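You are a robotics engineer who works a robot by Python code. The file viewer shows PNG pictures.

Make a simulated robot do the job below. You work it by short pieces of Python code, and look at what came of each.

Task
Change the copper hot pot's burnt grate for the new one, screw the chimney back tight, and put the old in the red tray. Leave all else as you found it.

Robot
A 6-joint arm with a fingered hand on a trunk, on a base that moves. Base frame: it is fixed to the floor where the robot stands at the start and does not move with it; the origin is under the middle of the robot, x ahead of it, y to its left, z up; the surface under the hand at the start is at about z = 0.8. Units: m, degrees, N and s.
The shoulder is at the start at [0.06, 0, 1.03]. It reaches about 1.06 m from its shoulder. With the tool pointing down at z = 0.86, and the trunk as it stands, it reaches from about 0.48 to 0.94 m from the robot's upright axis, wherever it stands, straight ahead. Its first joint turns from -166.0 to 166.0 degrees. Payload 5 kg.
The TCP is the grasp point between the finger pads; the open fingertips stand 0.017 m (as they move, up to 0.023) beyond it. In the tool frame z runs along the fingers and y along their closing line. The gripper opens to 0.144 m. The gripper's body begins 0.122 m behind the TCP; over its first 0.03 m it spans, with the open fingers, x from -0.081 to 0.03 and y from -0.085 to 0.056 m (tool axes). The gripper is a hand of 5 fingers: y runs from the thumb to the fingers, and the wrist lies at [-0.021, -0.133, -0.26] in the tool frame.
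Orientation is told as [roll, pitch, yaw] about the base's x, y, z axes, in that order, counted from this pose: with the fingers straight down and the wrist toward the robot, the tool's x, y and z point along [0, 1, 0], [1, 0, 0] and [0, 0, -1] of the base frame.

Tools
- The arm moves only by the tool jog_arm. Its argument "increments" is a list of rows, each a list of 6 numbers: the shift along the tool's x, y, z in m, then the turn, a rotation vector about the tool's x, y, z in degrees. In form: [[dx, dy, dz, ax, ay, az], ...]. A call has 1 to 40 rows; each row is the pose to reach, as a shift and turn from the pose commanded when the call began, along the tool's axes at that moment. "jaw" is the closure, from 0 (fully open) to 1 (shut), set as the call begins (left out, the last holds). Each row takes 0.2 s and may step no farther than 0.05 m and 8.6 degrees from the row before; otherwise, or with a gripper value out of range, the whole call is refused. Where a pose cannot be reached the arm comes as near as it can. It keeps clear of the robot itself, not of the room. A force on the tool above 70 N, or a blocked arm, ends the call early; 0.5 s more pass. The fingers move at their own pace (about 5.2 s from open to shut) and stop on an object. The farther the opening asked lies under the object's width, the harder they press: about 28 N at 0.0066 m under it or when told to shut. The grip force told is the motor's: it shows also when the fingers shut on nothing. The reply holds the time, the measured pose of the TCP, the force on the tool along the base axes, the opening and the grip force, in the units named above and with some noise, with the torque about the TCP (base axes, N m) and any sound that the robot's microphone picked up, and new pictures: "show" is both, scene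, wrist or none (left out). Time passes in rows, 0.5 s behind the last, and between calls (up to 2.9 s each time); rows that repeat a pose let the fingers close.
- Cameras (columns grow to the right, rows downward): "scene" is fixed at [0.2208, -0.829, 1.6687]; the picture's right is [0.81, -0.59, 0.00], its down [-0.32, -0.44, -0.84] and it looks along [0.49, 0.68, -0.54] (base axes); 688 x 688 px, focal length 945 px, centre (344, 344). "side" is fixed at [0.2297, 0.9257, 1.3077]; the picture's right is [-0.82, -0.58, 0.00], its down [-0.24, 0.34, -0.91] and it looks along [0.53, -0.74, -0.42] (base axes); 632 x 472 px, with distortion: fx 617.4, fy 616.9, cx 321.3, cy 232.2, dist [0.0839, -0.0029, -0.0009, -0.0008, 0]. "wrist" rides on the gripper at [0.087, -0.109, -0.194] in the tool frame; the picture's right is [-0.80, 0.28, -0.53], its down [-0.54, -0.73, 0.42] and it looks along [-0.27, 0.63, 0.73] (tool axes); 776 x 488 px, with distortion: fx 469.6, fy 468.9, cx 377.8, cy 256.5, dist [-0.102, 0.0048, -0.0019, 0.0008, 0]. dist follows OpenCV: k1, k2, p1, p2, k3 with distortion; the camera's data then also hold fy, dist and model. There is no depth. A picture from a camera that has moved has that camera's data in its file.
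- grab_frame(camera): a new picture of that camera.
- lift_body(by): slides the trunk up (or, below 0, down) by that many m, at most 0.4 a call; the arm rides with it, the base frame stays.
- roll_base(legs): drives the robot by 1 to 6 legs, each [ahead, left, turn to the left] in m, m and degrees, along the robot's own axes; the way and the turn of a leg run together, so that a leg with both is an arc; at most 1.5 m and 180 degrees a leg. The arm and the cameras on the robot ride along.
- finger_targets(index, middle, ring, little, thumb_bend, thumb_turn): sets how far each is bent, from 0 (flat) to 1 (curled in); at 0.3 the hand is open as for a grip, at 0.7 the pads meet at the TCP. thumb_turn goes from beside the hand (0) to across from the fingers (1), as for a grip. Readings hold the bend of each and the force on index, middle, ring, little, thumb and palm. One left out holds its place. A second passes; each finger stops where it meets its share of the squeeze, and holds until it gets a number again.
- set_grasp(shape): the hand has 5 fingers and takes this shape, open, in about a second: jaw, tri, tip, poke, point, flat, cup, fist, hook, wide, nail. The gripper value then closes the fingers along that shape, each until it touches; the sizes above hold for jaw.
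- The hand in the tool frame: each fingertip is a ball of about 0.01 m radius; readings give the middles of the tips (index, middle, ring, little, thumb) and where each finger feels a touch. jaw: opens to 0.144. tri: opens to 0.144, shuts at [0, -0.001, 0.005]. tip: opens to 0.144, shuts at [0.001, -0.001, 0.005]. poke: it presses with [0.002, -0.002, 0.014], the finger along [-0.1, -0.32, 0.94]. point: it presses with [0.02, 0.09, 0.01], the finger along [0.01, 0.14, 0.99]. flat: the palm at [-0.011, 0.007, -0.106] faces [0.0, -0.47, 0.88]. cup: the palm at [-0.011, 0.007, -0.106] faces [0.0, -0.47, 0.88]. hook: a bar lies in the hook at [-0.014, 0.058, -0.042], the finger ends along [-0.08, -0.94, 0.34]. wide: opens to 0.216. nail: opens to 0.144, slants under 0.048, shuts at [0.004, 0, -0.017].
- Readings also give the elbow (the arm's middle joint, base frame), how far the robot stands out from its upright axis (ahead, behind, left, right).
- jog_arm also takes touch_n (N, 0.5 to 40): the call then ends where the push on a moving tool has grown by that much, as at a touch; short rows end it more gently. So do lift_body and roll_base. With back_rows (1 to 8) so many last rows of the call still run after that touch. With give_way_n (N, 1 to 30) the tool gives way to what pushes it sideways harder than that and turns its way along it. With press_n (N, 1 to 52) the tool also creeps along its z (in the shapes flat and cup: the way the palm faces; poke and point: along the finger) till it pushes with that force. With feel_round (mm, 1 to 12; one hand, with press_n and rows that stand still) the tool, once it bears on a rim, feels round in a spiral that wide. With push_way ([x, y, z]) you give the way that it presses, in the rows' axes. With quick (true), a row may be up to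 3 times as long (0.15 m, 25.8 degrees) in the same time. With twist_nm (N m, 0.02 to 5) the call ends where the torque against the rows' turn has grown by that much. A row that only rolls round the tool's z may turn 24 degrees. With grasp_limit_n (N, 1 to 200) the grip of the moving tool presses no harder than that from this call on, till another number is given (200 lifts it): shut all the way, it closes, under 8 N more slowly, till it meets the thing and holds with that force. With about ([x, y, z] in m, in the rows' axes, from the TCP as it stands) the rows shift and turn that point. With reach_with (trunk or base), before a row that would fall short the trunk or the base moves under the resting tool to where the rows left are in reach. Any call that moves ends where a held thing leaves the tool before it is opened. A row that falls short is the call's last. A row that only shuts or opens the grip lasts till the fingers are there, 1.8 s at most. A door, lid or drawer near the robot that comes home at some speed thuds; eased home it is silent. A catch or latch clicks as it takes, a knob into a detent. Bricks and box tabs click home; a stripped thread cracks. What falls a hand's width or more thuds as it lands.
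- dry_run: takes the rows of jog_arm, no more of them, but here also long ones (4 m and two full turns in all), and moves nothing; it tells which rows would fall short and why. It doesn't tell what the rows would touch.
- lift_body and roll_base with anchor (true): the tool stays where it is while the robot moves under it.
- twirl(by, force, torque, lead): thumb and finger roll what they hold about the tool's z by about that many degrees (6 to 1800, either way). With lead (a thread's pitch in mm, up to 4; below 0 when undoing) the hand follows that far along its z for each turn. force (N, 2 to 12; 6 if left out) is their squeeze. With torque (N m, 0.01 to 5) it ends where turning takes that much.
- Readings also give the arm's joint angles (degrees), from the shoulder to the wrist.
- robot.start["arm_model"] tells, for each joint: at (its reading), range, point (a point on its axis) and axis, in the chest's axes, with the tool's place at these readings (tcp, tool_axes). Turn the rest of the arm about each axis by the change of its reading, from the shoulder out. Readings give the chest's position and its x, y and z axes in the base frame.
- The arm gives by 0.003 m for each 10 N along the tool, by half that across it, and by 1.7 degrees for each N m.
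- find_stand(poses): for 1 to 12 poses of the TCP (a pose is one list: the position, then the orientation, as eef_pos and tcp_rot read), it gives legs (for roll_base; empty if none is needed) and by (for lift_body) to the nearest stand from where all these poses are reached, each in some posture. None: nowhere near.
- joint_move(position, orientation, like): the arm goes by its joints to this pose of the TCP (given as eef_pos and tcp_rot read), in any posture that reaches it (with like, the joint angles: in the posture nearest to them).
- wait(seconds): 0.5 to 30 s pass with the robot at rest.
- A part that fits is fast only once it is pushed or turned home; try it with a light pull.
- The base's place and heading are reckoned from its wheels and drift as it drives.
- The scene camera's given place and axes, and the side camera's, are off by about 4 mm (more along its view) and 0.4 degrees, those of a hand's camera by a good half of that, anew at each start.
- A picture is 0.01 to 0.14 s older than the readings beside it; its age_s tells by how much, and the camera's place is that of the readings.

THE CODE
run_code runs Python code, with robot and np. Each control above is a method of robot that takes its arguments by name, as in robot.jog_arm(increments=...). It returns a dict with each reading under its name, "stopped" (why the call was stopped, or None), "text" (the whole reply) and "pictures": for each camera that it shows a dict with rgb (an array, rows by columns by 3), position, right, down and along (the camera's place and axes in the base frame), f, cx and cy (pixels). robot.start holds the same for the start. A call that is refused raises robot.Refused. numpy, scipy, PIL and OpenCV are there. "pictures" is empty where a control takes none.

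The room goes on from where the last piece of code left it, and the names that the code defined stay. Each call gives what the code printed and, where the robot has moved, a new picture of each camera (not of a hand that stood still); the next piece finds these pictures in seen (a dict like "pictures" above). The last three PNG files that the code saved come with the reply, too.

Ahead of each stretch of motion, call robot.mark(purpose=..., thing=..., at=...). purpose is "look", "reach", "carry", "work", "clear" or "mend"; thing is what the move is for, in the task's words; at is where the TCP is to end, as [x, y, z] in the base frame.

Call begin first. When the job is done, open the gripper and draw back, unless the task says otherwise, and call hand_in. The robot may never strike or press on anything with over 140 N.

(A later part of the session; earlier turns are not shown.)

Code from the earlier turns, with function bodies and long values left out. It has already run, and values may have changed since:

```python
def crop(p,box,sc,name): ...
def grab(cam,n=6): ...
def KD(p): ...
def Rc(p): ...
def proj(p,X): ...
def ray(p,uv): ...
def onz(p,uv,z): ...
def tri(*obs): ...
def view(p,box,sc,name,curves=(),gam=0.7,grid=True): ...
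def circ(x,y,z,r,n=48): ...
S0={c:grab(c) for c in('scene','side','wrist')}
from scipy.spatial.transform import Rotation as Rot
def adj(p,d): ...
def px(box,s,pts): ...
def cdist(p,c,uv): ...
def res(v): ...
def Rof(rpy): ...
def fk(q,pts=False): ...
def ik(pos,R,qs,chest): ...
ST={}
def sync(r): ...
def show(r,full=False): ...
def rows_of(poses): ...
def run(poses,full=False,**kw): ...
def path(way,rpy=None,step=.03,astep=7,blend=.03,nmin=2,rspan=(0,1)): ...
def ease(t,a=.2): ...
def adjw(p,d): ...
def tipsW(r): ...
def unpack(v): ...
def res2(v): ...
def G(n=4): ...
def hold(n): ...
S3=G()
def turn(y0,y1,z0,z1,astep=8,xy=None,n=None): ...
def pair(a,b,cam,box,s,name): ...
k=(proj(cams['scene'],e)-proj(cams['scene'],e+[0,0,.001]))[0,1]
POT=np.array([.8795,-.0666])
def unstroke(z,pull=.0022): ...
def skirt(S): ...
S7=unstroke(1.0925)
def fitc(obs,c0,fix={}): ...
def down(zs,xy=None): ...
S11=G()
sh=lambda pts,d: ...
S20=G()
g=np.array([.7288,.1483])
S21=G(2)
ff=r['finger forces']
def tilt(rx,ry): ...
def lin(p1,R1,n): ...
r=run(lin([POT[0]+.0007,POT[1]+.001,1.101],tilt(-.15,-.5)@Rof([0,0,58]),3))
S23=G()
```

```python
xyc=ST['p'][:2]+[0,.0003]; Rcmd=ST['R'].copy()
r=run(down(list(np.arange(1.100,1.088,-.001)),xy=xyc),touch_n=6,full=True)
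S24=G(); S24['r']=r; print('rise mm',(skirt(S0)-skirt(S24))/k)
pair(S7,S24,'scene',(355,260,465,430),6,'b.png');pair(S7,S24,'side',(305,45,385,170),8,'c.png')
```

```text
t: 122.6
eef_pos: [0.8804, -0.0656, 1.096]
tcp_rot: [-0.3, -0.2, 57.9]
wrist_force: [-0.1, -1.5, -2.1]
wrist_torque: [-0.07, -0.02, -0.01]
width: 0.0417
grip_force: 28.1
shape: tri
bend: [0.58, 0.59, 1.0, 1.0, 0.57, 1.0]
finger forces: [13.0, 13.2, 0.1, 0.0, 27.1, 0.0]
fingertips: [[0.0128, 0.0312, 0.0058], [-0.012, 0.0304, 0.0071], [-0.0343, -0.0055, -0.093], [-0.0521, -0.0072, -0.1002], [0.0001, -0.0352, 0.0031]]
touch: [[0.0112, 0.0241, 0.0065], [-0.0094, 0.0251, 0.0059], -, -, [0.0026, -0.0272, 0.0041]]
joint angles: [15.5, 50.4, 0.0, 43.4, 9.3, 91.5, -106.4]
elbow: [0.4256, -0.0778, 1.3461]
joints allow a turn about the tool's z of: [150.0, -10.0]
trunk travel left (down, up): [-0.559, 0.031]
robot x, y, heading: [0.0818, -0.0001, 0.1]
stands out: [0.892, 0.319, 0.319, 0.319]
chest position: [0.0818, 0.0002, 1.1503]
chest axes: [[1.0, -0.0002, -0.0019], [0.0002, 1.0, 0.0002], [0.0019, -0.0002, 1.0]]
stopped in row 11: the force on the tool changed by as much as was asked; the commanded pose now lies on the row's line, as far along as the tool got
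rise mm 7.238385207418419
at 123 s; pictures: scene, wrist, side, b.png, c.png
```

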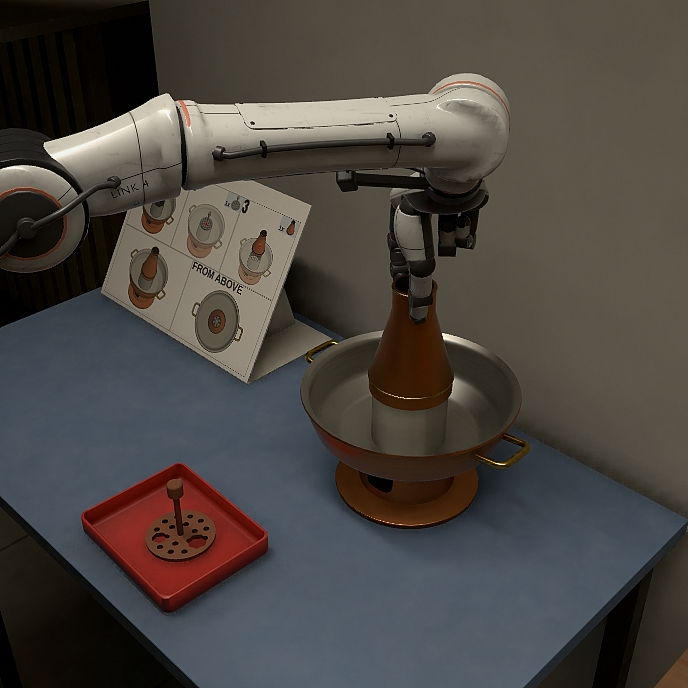

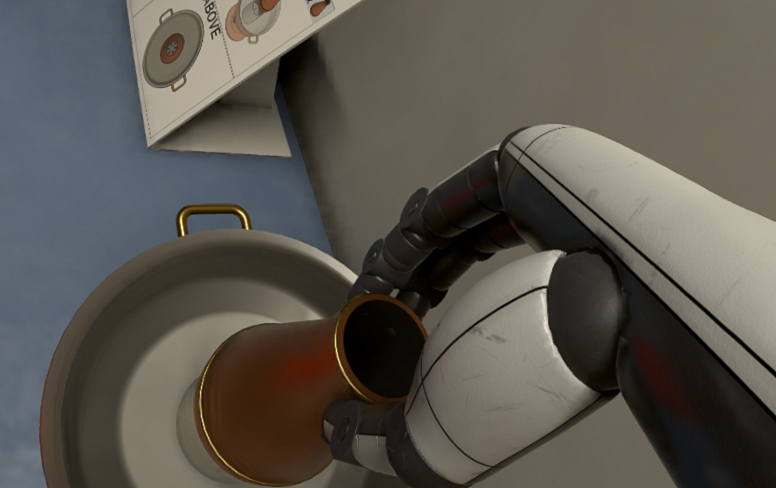

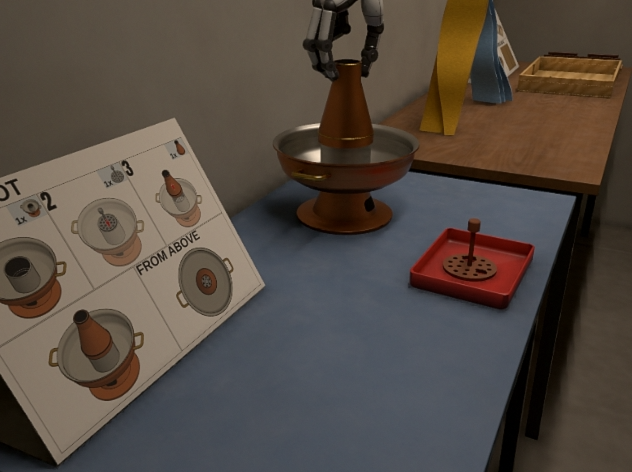

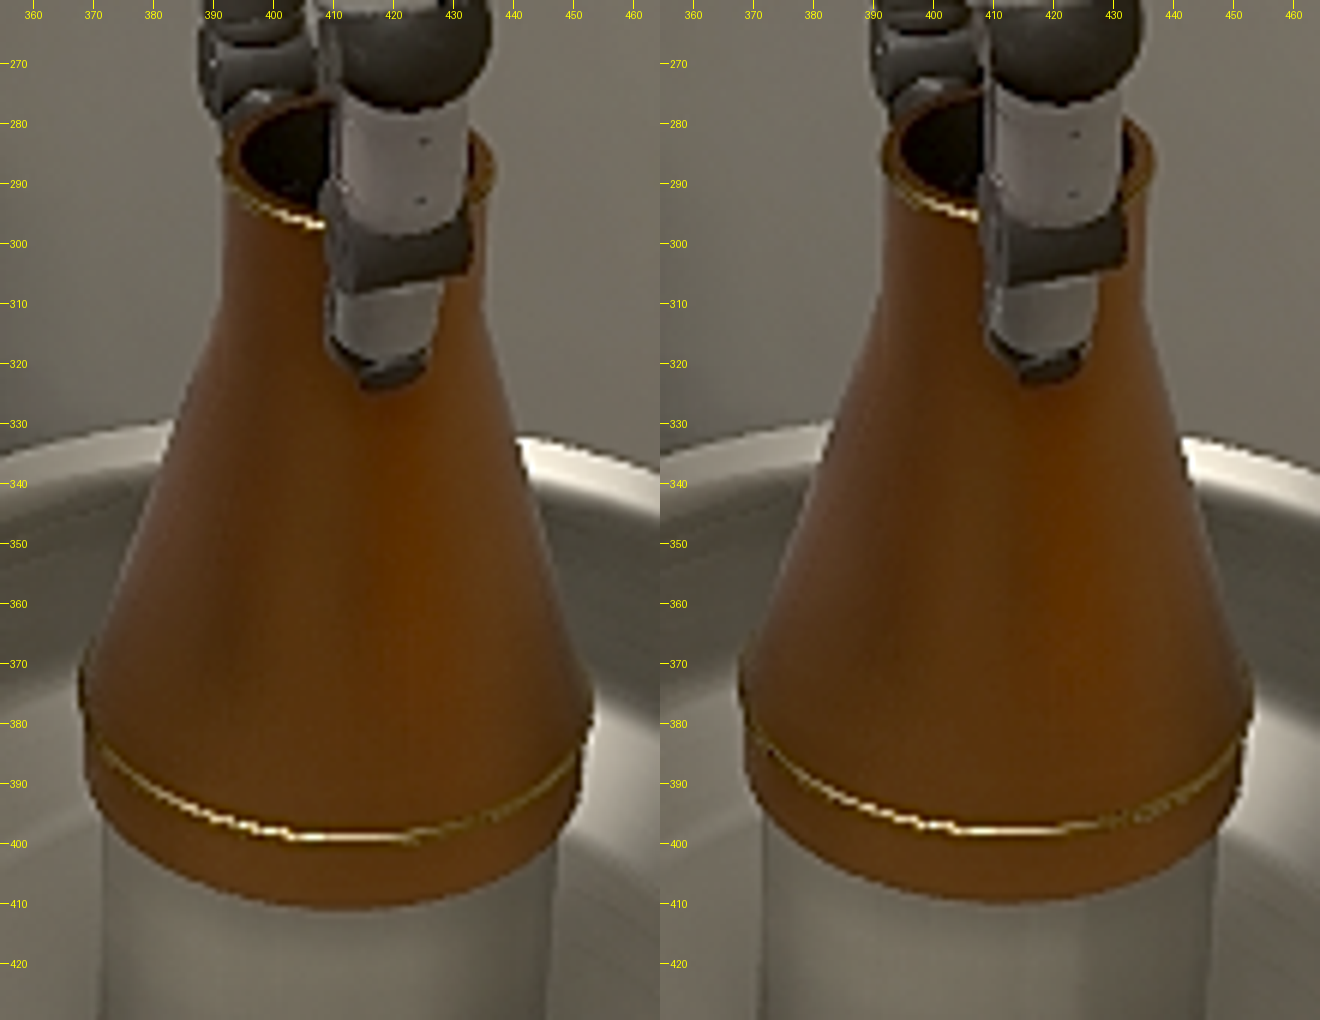

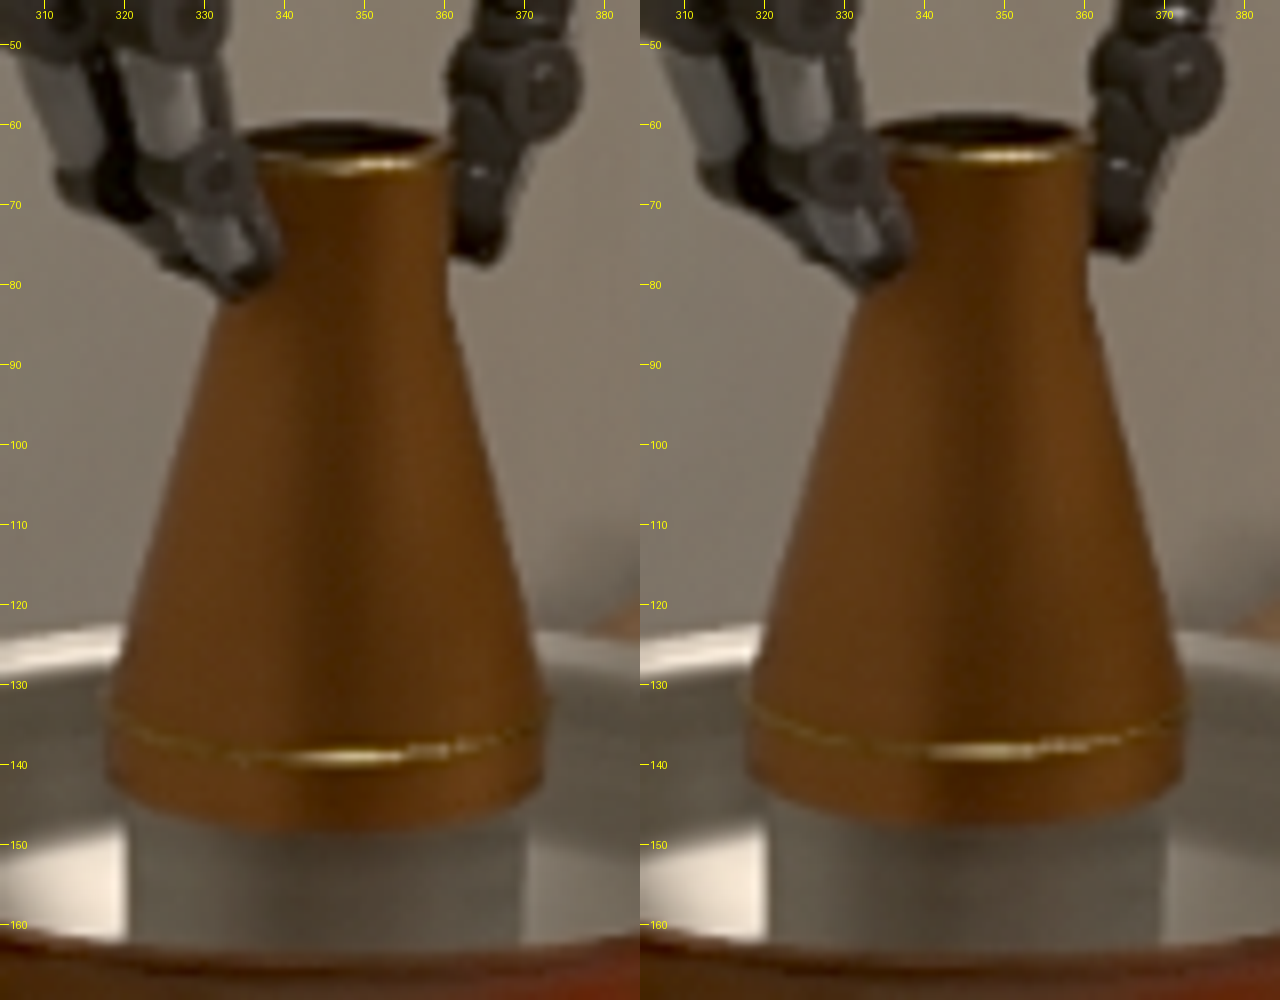

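```python
ST['p']=np.r_[xyc,1.0946]; ST['R']=Rcmd
robot.mark(purpose='work',thing='chimney',at=[*POT,1.089])
def cw(ang,dz,xy1,astep=10):
    n=max(2,int(np.ceil(1.25*abs(ang)/astep)));p0=ST['p'].copy();p1=np.r_[xy1,p0[2]+dz]
    return [(p0+(p1-p0)*ease(t),Rot.from_euler('z',-ang*ease(t),degrees=True).as_matrix()@ST['R']) for t in np.arange(1,n+1)/n]
ps=cw(138,-.0019,POT,astep=9); Rend=ps[-1][1]
r=run(ps+[ps[-1]],press_n=4,twist_nm=.5,full=True)
S25=G(); S25['r']=r; print('rise mm',(skirt(S0)-skirt(S25))/k)
pair(S7,S25,'scene',(290,260,540,540),3,'b.png');pair(S7,S25,'side',(305,45,385,170),8,'c.png')
```

```text
t: 127.1
eef_pos: [0.879, -0.0651, 1.0942]
tcp_rot: [-0.8, -0.2, -79.9]
wrist_force: [-0.8, -0.5, -0.1]
wrist_torque: [-0.05, -0.01, 0.02]
width: 0.042
grip_force: 28.7
shape: tri
bend: [0.58, 0.59, 1.0, 1.0, 0.57, 1.0]
finger forces: [15.1, 12.9, 0.0, 0.0, 26.1, 0.1]
fingertips: [[0.0115, 0.0309, 0.0061], [-0.0123, 0.0309, 0.0056], [-0.0343, -0.0055, -0.093], [-0.0521, -0.0072, -0.1002], [0.0016, -0.0354, 0.0039]]
touch: [[0.01, 0.0244, 0.0058], [-0.0111, 0.0228, 0.0059], -, -, [0.0017, -0.0273, 0.0043]]
joint angles: [-5.1, 47.6, 0.0, 48.5, -68.0, 99.5, 58.7]
elbow: [0.4245, 0.022, 1.3582]
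joints allow a turn about the tool's z of: [10.0, -140.0]
trunk travel left (down, up): [-0.559, 0.031]
robot x, y, heading: [0.0818, -0.0001, 0.1]
stands out: [0.884, 0.319, 0.319, 0.319]
chest position: [0.0819, 0.0012, 1.1504]
chest axes: [[1.0, -0.0001, -0.0016], [0.0001, 1.0, -0.0004], [0.0016, 0.0004, 1.0]]
rise mm 5.3115105000077305
at 127 s; pictures: scene, wrist, side, b.png, c.png
```

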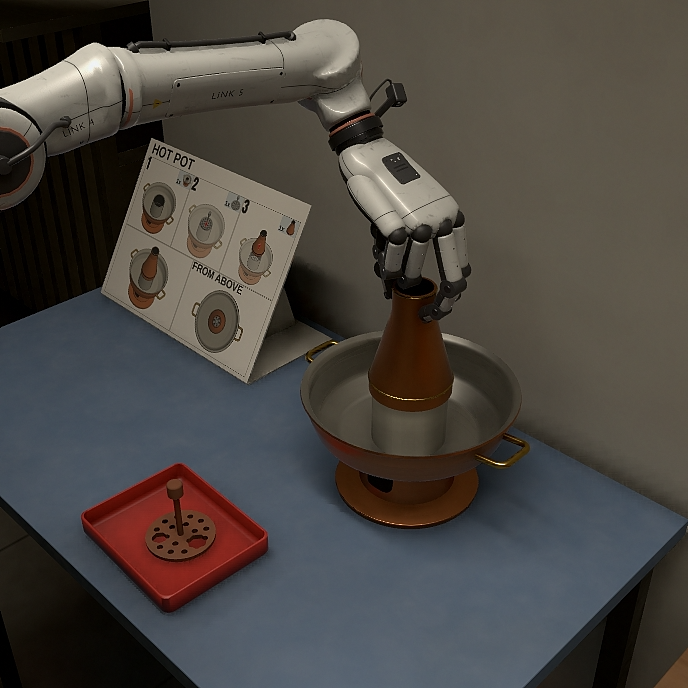

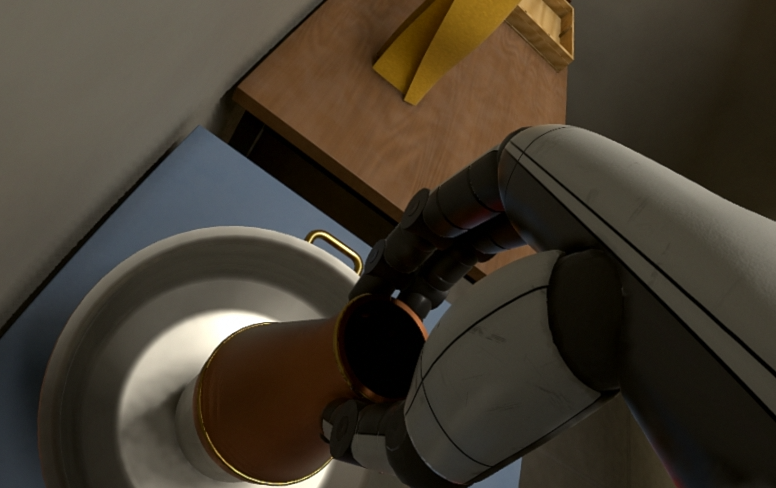

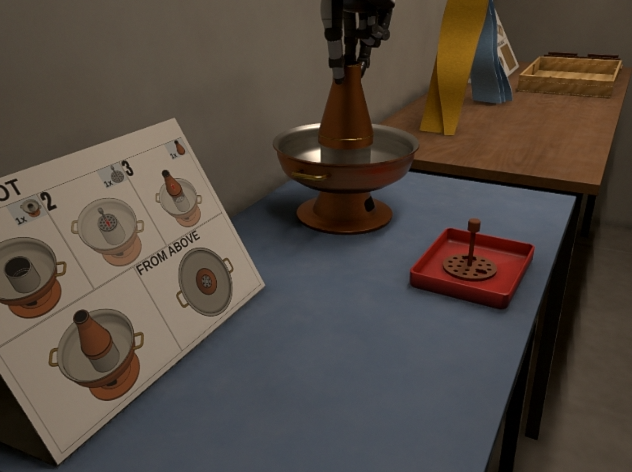

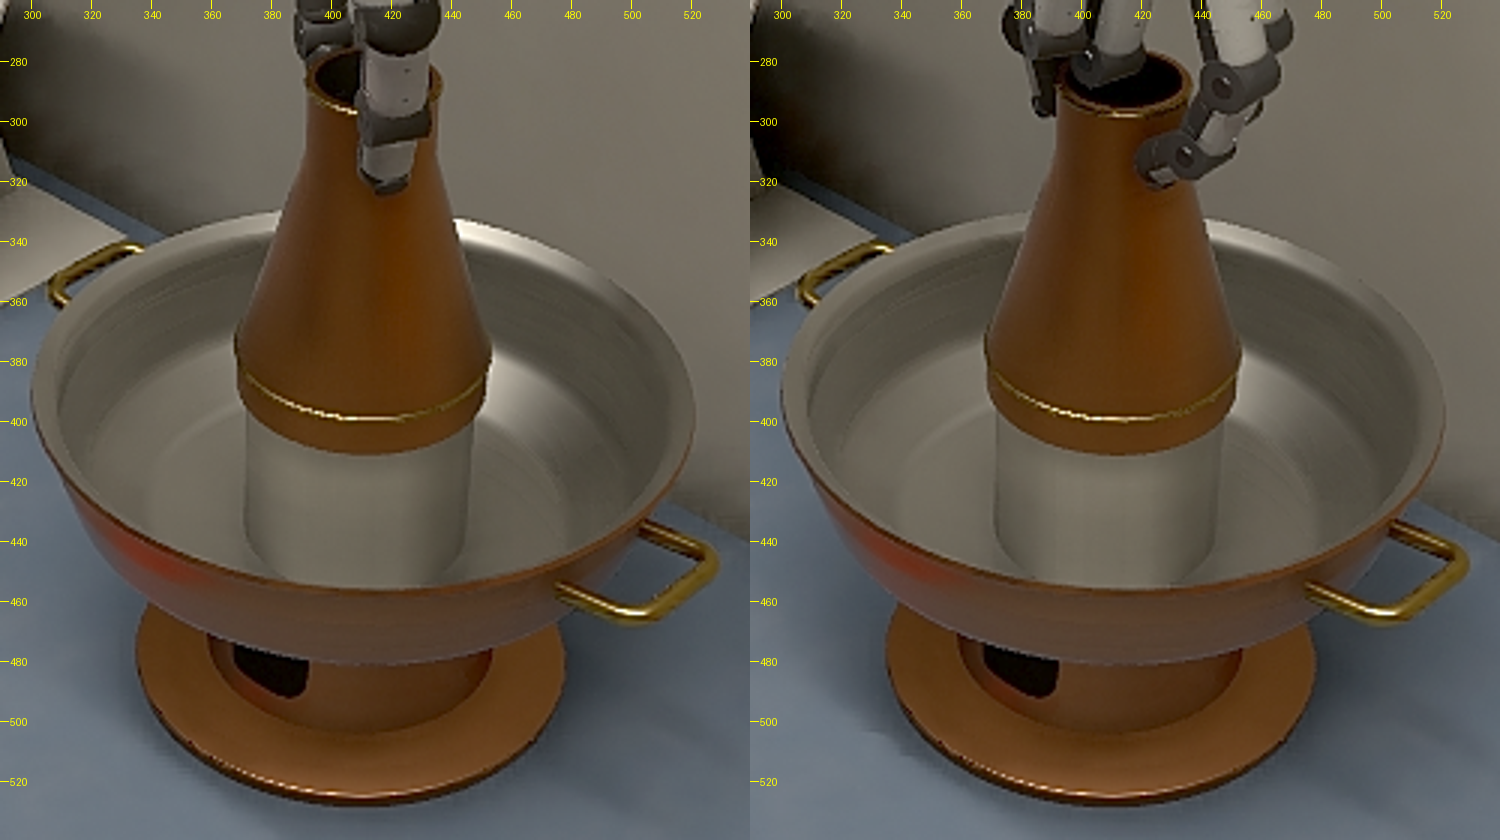

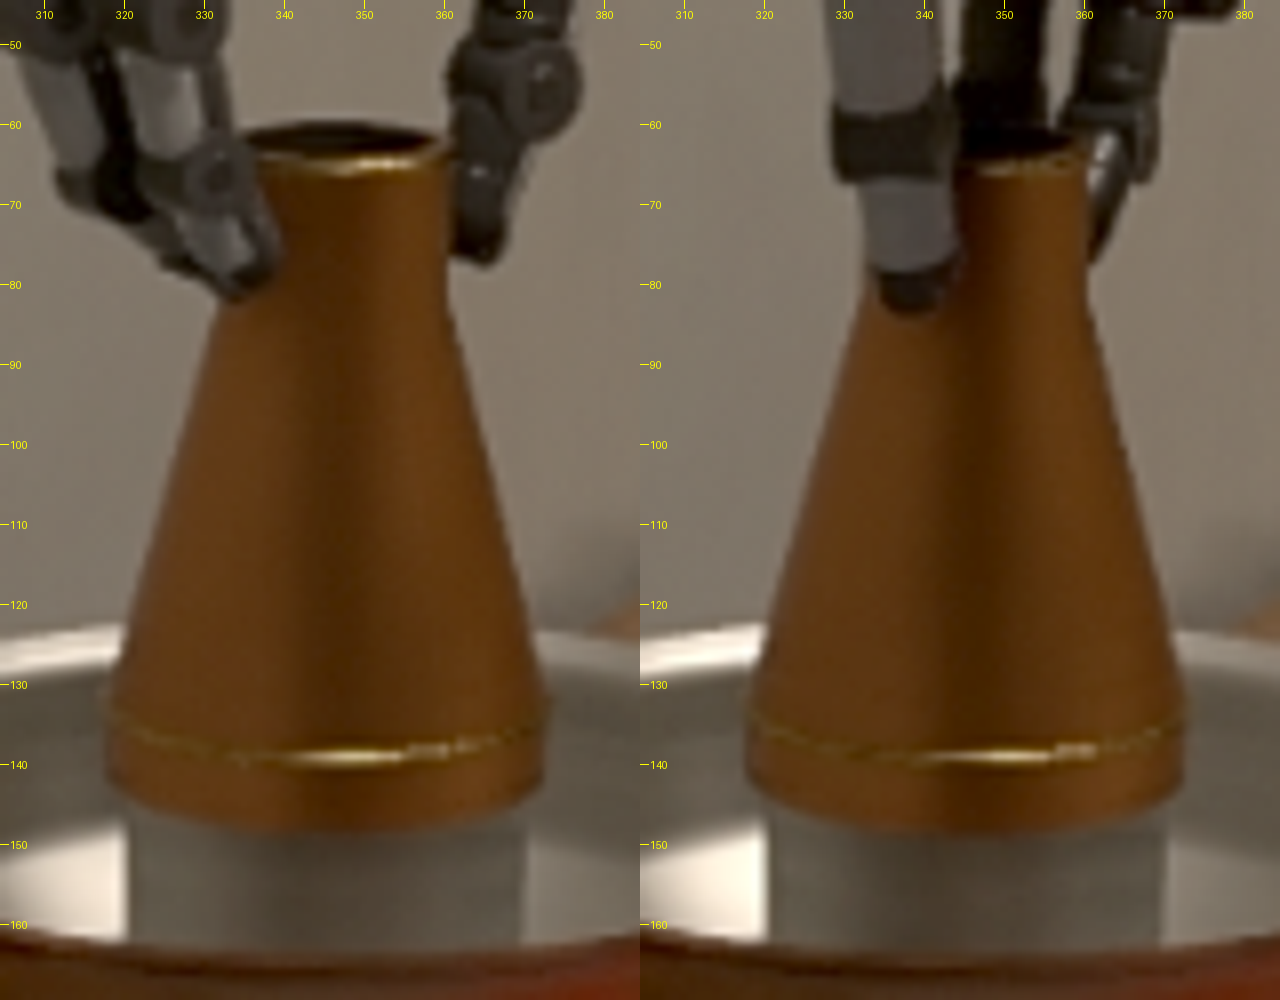

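```python
ST['p']=np.r_[POT,1.0935]; ST['R']=Rend
XY60=POT+[.0004,.0005]
def regrip(z,y=58):
    run(hold(1),jaw=.52)
    ps=path([[*XY60,z]],[0,0,y],astep=15)
    run(ps); return run(hold(1),jaw=1)
for z in(1.0935,1.0916):
    robot.mark(purpose='work',thing='chimney',at=[*POT,z-.002])
    regrip(z)
    ps=cw(138,-.0021,POT,astep=11)
    r=run(ps+[ps[-1]],twist_nm=.5)
    S26=G(); S26['r']=r; print('rise mm',(skirt(S0)-skirt(S26))/k)
    if r['stopped']: break
pair(S3,S26,'scene',(290,260,540,540),3,'b.png')
```

```text
{'stopped': None, 't': 128.8, 'eef_pos': [0.8798, -0.0657, 1.0922], 'tcp_rot': [-0.8, -0.2, -79.9], 'wrist_force': [-0.4, 0.4, -0.2], 'wrist_torque': [0.02, 0.03, -0.04], 'width': 0.0695, 'grip_force': 0.1, 'finger forces': [0.0, 0.0, 0.1, 0.1, 0.0, 0.0]}
{"joints allow a turn about the tool's z of": [10.0, -140.0], 'mean force': [-0.28, 0.02, 0.65]}
{'stopped': None, 't': 131.8, 'eef_pos': [0.8806, -0.0665, 1.0928], 'tcp_rot': [-0.3, 0.0, 58.3], 'wrist_force': [0.2, -0.1, 0.8], 'wrist_torque': [0.0, 0.02, 0.0], 'width': 0.0695, 'grip_force': 0.1, 'finger forces': [0.1, 0.0, 0.0, 0.0, 0.0, 0.0]}
{"joints allow a turn about the tool's z of": [150.0, -10.0]}
{'stopped': None, 't': 133.5, 'eef_pos': [0.8806, -0.0663, 1.0923], 'tcp_rot': [0.1, -0.2, 58.0], 'wrist_force': [0.3, 1.5, -0.3], 'wrist_torque': [-0.01, -0.01, -0.09], 'width': 0.0425, 'grip_force': 28.0, 'finger forces': [14.0, 13.2, 0.0, 0.0, 26.2, 0.1]}
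{"joints allow a turn about the tool's z of": [150.0, -10.0], 'mean force': [0.29, 0.26, 0.06], 'touch': [[0.0109, 0.0247, 0.0061], [-0.0089, 0.0248, 0.0051], None, None, [-0.001, -0.0257, 0.0041]]}
{'stopped': None, 't': 137.1, 'eef_pos': [0.8789, -0.066, 1.0892], 'tcp_rot': [-0.1, 0.2, -79.7], 'wrist_force': [-3.4, 1.0, -0.5], 'wrist_torque': [-0.03, 0.05, 0.05], 'width': 0.0408, 'grip_force': 28.1, 'finger forces': [13.7, 12.9, 0.0, 0.0, 27.0, 0.1]}
{"joints allow a turn about the tool's z of": [10.0, -150.0], 'touch': [[0.0116, 0.0239, 0.0055], [-0.0089, 0.0242, 0.0044], None, None, [-0.0002, -0.0277, 0.0041]]}
rise mm 3.4487837598985966
{'stopped': None, 't': 138.8, 'eef_pos': [0.8791, -0.0655, 1.0895], 'tcp_rot': [-0.2, 0.3, -79.8], 'wrist_force': [0.2, 0.9, -0.4], 'wrist_torque': [0.01, -0.02, 0.02], 'width': 0.0684, 'grip_force': 0.0, 'finger forces': [0.0, 0.0, 0.1, 0.0, 0.0, 0.0]}
{"joints allow a turn about the tool's z of": [10.0, -150.0], 'mean force': [-0.88, -0.11, 0.05]}
{'stopped': None, 't': 141.8, 'eef_pos': [0.88, -0.0648, 1.0908], 'tcp_rot': [-0.2, 0.0, 58.1], 'wrist_force': [0.1, 0.2, 0.4], 'wrist_torque': [0.0, 0.0, 0.04], 'width': 0.0685, 'grip_force': 0.1, 'finger forces': [0.0, 0.1, 0.0, 0.1, 0.1, 0.0]}
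{"joints allow a turn about the tool's z of": [150.0, -10.0]}
{'stopped': None, 't': 143.5, 'eef_pos': [0.8804, -0.0657, 1.0892], 'tcp_rot': [0.1, -0.1, 57.9], 'wrist_force': [-0.4, -0.4, -0.3], 'wrist_torque': [0.04, 0.05, -0.06], 'width': 0.0419, 'grip_force': 27.8, 'finger forces': [13.4, 10.9, 0.1, 0.0, 25.7, 0.0]}
{"joints allow a turn about the tool's z of": [150.0, -10.0], 'mean force': [-0.05, 0.02, 0.01], 'touch': [[0.0102, 0.0248, 0.0055], [-0.0097, 0.0243, 0.0047], None, None, [0.0013, -0.0264, 0.0042]]}
{'stopped': None, 't': 147.0, 'eef_pos': [0.8789, -0.0662, 1.0884], 'tcp_rot': [0.3, 0.0, -79.8], 'wrist_force': [-2.2, 1.8, 0.5], 'wrist_torque': [0.0, -0.07, 0.06], 'width': 0.0409, 'grip_force': 28.1, 'finger forces': [14.3, 11.0, 0.1, 0.1, 27.4, 0.1]}
{"joints allow a turn about the tool's z of": [10.0, -150.0], 'touch': [[0.0103, 0.0251, 0.0057], [-0.0089, 0.0239, 0.0052], None, None, [0.0007, -0.0277, 0.0037]]}
rise mm 1.7628216387938722
at 147 s; pictures: scene, wrist, side, b.png
```

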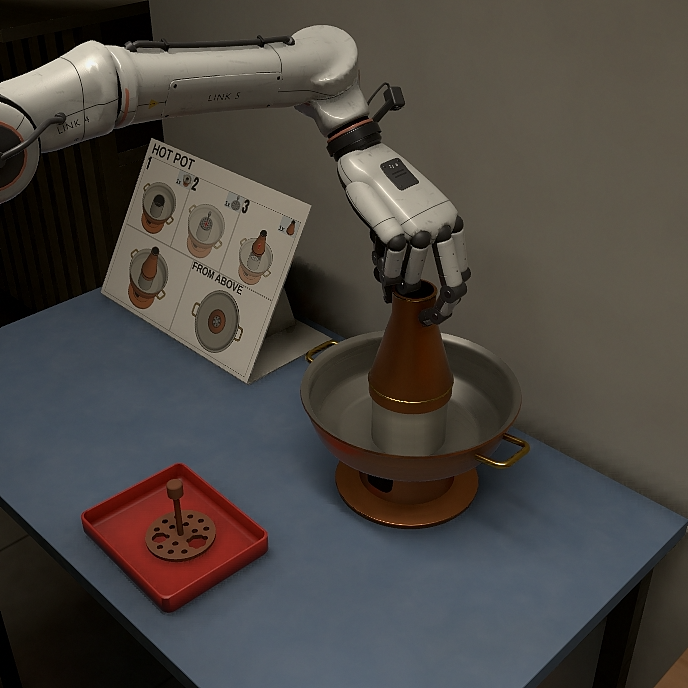

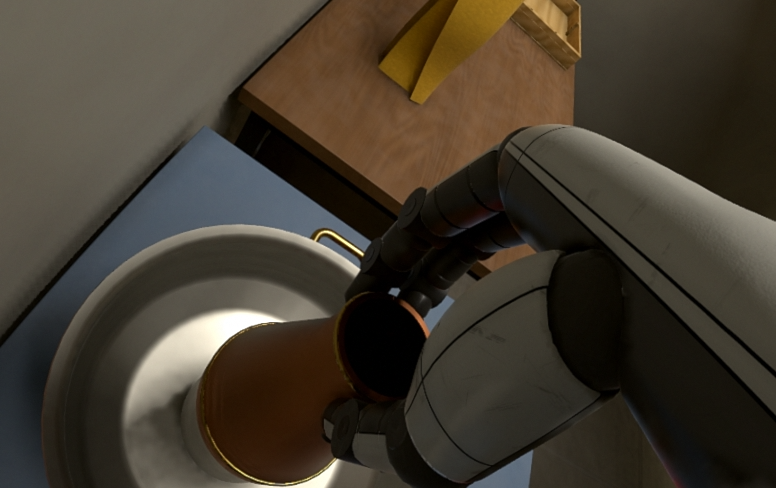

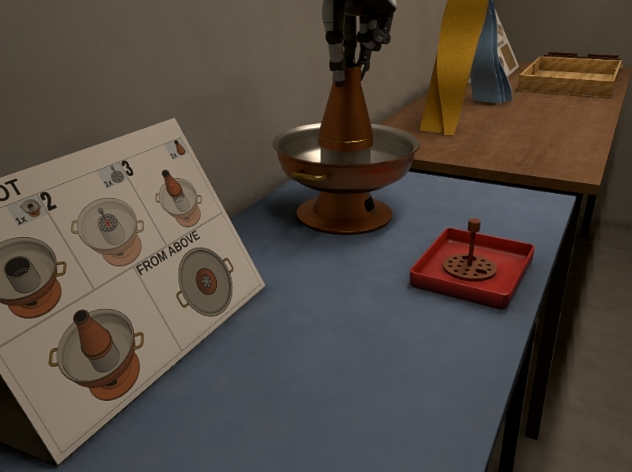

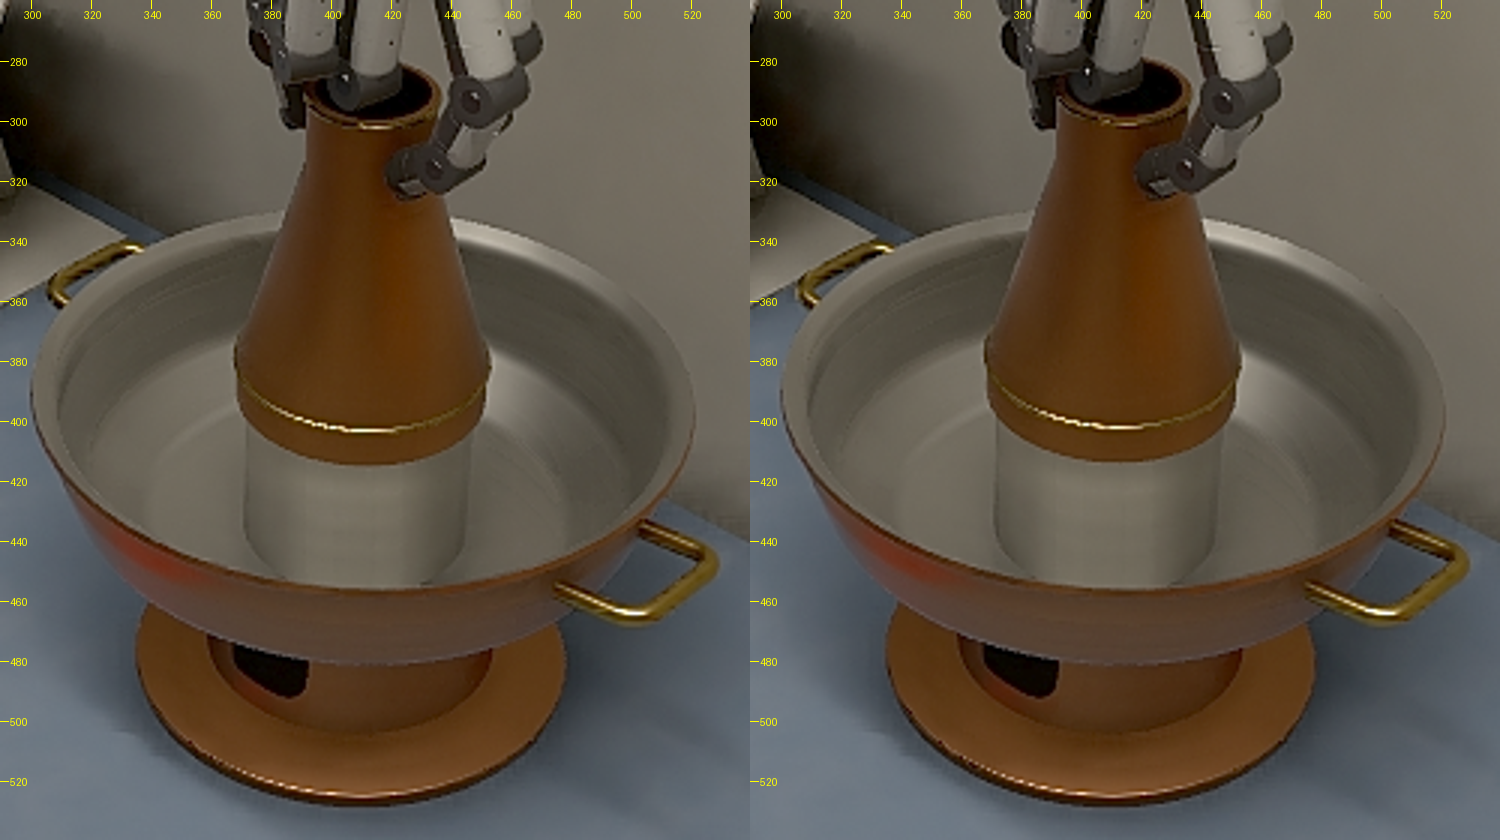

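```python
robot.mark(purpose='work',thing='chimney',at=[*POT,1.088])
XY60=POT+[0,.0001]
regrip(1.0905,y=62)
XYE=POT+[-.0003,.0002]
p0=ST['p'].copy()
def at(a): return (np.r_[p0[:2]+(XYE-p0[:2])*min(1,a/130),p0[2]-.0055*a/360],Rof([0,0,62-a]))
angs=[3,10,20,31,42,53,64,75,85,94,101,107,112,116,119,122]
r=run([at(a) for a in angs],twist_nm=.45,full=True)
S27=G(); S27['r']=r; print('rise mm',(skirt(S0)-skirt(S27))/k)
pair(S3,S27,'scene',(290,260,540,540),3,'b.png')
```

```text
{'stopped': None, 't': 148.7, 'eef_pos': [0.8789, -0.0638, 1.0886], 'tcp_rot': [0.1, 0.0, -79.6], 'wrist_force': [0.0, 0.3, 0.7], 'wrist_torque': [-0.01, 0.01, -0.02], 'width': 0.0688, 'grip_force': 0.0, 'finger forces': [0.1, 0.0, 0.0, 0.1, 0.1, 0.0]}
{"joints allow a turn about the tool's z of": [10.0, -150.0], 'mean force': [-1.08, 0.16, 0.22]}
{'stopped': None, 't': 151.8, 'eef_pos': [0.8792, -0.0673, 1.0882], 'tcp_rot': [-0.2, 0.0, 62.2], 'wrist_force': [0.1, 0.2, -0.1], 'wrist_torque': [-0.03, 0.05, 0.01], 'width': 0.0688, 'grip_force': 0.0, 'finger forces': [0.0, 0.1, 0.1, 0.0, 0.1, 0.0]}
{"joints allow a turn about the tool's z of": [160.0, 0.0]}
{'stopped': None, 't': 153.5, 'eef_pos': [0.8787, -0.0673, 1.0881], 'tcp_rot': [0.1, -0.2, 62.1], 'wrist_force': [0.3, 0.5, 0.1], 'wrist_torque': [0.04, 0.02, -0.01], 'width': 0.0439, 'grip_force': 27.7, 'finger forces': [13.9, 11.6, 0.1, 0.0, 26.0, 0.0]}
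{"joints allow a turn about the tool's z of": [160.0, 0.0], 'mean force': [0.15, 0.5, -0.04], 'touch': [[0.0113, 0.0255, 0.0056], [-0.0111, 0.0255, 0.0053], None, None, [-0.0001, -0.0259, 0.0041]]}
t: 157.3
eef_pos: [0.88, -0.0638, 1.0871]
tcp_rot: [0.2, 0.0, -59.5]
wrist_force: [2.2, 3.1, -0.7]
wrist_torque: [0.0, -0.01, 0.33]
width: 0.0424
grip_force: 28.1
shape: tri
bend: [0.58, 0.58, 1.0, 1.0, 0.6, 1.0]
finger forces: [13.6, 12.7, 0.0, 0.0, 27.0, 0.1]
fingertips: [[0.0141, 0.0292, 0.0064], [-0.0139, 0.032, 0.0054], [-0.036, -0.0059, -0.0926], [-0.0526, -0.0076, -0.1], [-0.0018, -0.0344, 0.0041]]
touch: [[0.0113, 0.0236, 0.0064], [-0.0111, 0.0249, 0.0055], -, -, [-0.0018, -0.0267, 0.0043]]
joint angles: [-3.4, 37.0, 0.0, 66.8, -57.5, 73.6, 56.0]
elbow: [0.3834, 0.0154, 1.41]
joints allow a turn about the tool's z of: [40.0, -130.0]
trunk travel left (down, up): [-0.559, 0.031]
robot x, y, heading: [0.0819, -0.0001, 0.1]
stands out: [0.86, 0.319, 0.319, 0.319]
chest position: [0.0821, 0.001, 1.1493]
chest axes: [[1.0, -0.0002, -0.002], [0.0002, 1.0, -0.0006], [0.002, 0.0006, 1.0]]
rise mm 0.11699863298568654
at 157 s; pictures: scene, wrist, side, b.png
```

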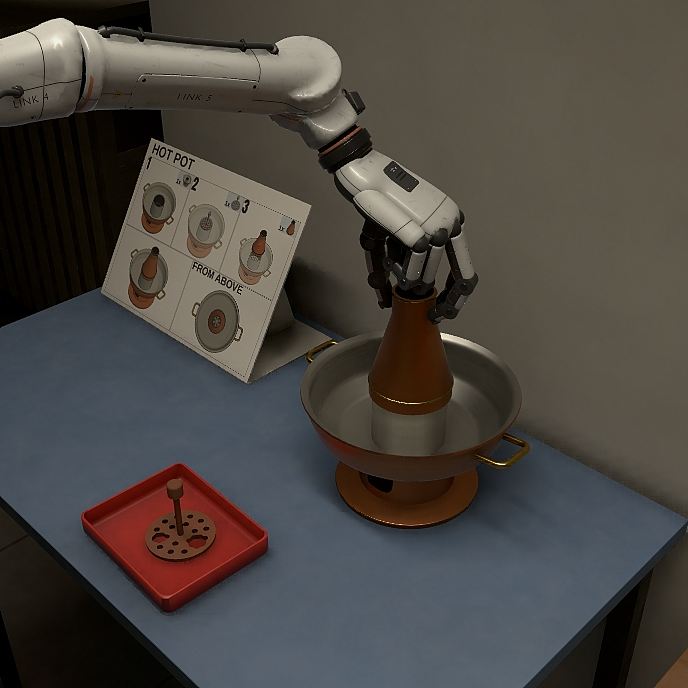

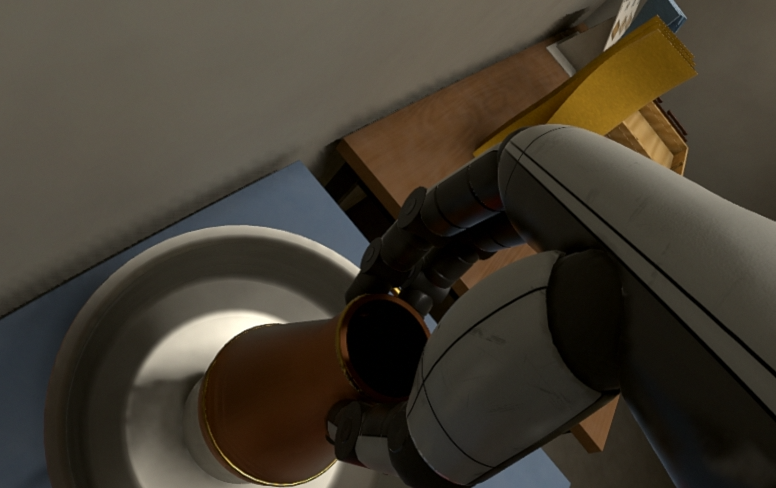

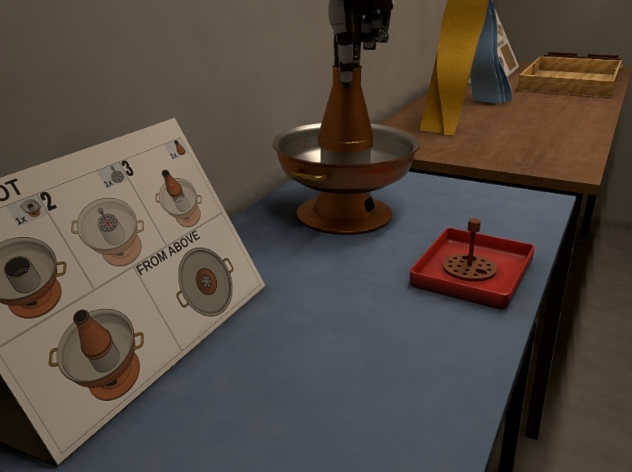

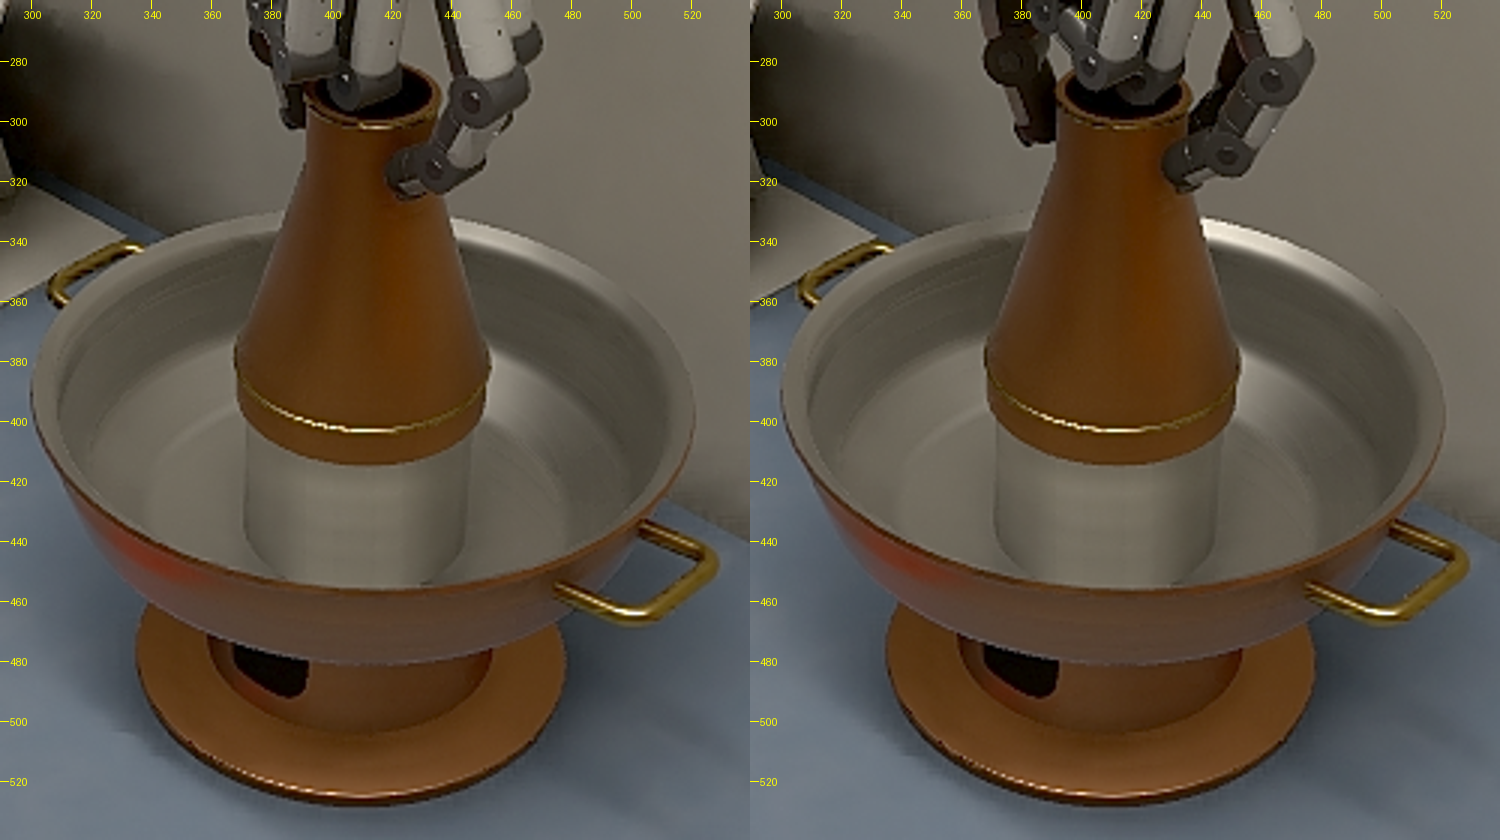

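```python
XYE=POT+[.0001,.0005]
r=run([at(a) for a in np.arange(123.5,143,1.5)],twist_nm=.35,full=True)
S28=G(8); S28['r']=r; print('rise mm',(skirt(S0)-skirt(S28))/k,(skirt(S3)-skirt(S28))/k)
pair(S3,S28,'scene',(290,260,540,540),3,'b.png')
pair(S0,S28,'scene',(365,370,455,425),8,'c.png')
```

```text
t: 160.9
eef_pos: [0.8802, -0.0663, 1.0872]
tcp_rot: [0.2, -0.3, -78.3]
wrist_force: [4.3, -2.2, 1.6]
wrist_torque: [0.0, -0.01, 0.57]
width: 0.0419
grip_force: 28.2
shape: tri
bend: [0.6, 0.58, 1.0, 1.0, 0.6, 1.0]
finger forces: [14.5, 15.3, 0.1, 0.0, 23.3, 0.1]
fingertips: [[0.0132, 0.029, 0.0052], [-0.0139, 0.032, 0.0054], [-0.036, -0.0059, -0.0926], [-0.0526, -0.0076, -0.1], [-0.0013, -0.0338, 0.004]]
touch: [[0.0106, 0.023, 0.0047], [-0.012, 0.0252, 0.0046], -, -, [-0.0017, -0.0257, 0.0038]]
joint angles: [-5.1, 45.7, 0.0, 52.6, -66.3, 94.8, 61.5]
elbow: [0.4194, 0.0221, 1.3694]
joints allow a turn about the tool's z of: [10.0, -140.0]
trunk travel left (down, up): [-0.559, 0.031]
robot x, y, heading: [0.0818, -0.0001, 0.1]
stands out: [0.878, 0.319, 0.319, 0.319]
chest position: [0.0825, 0.0007, 1.1493]
chest axes: [[1.0, -0.0002, -0.0023], [0.0002, 1.0, -0.0003], [0.0023, 0.0003, 1.0]]
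rise mm -2.225465999457809 -2.2042867307675933
at 161 s; pictures: scene, wrist, side, b.png, c.png
```

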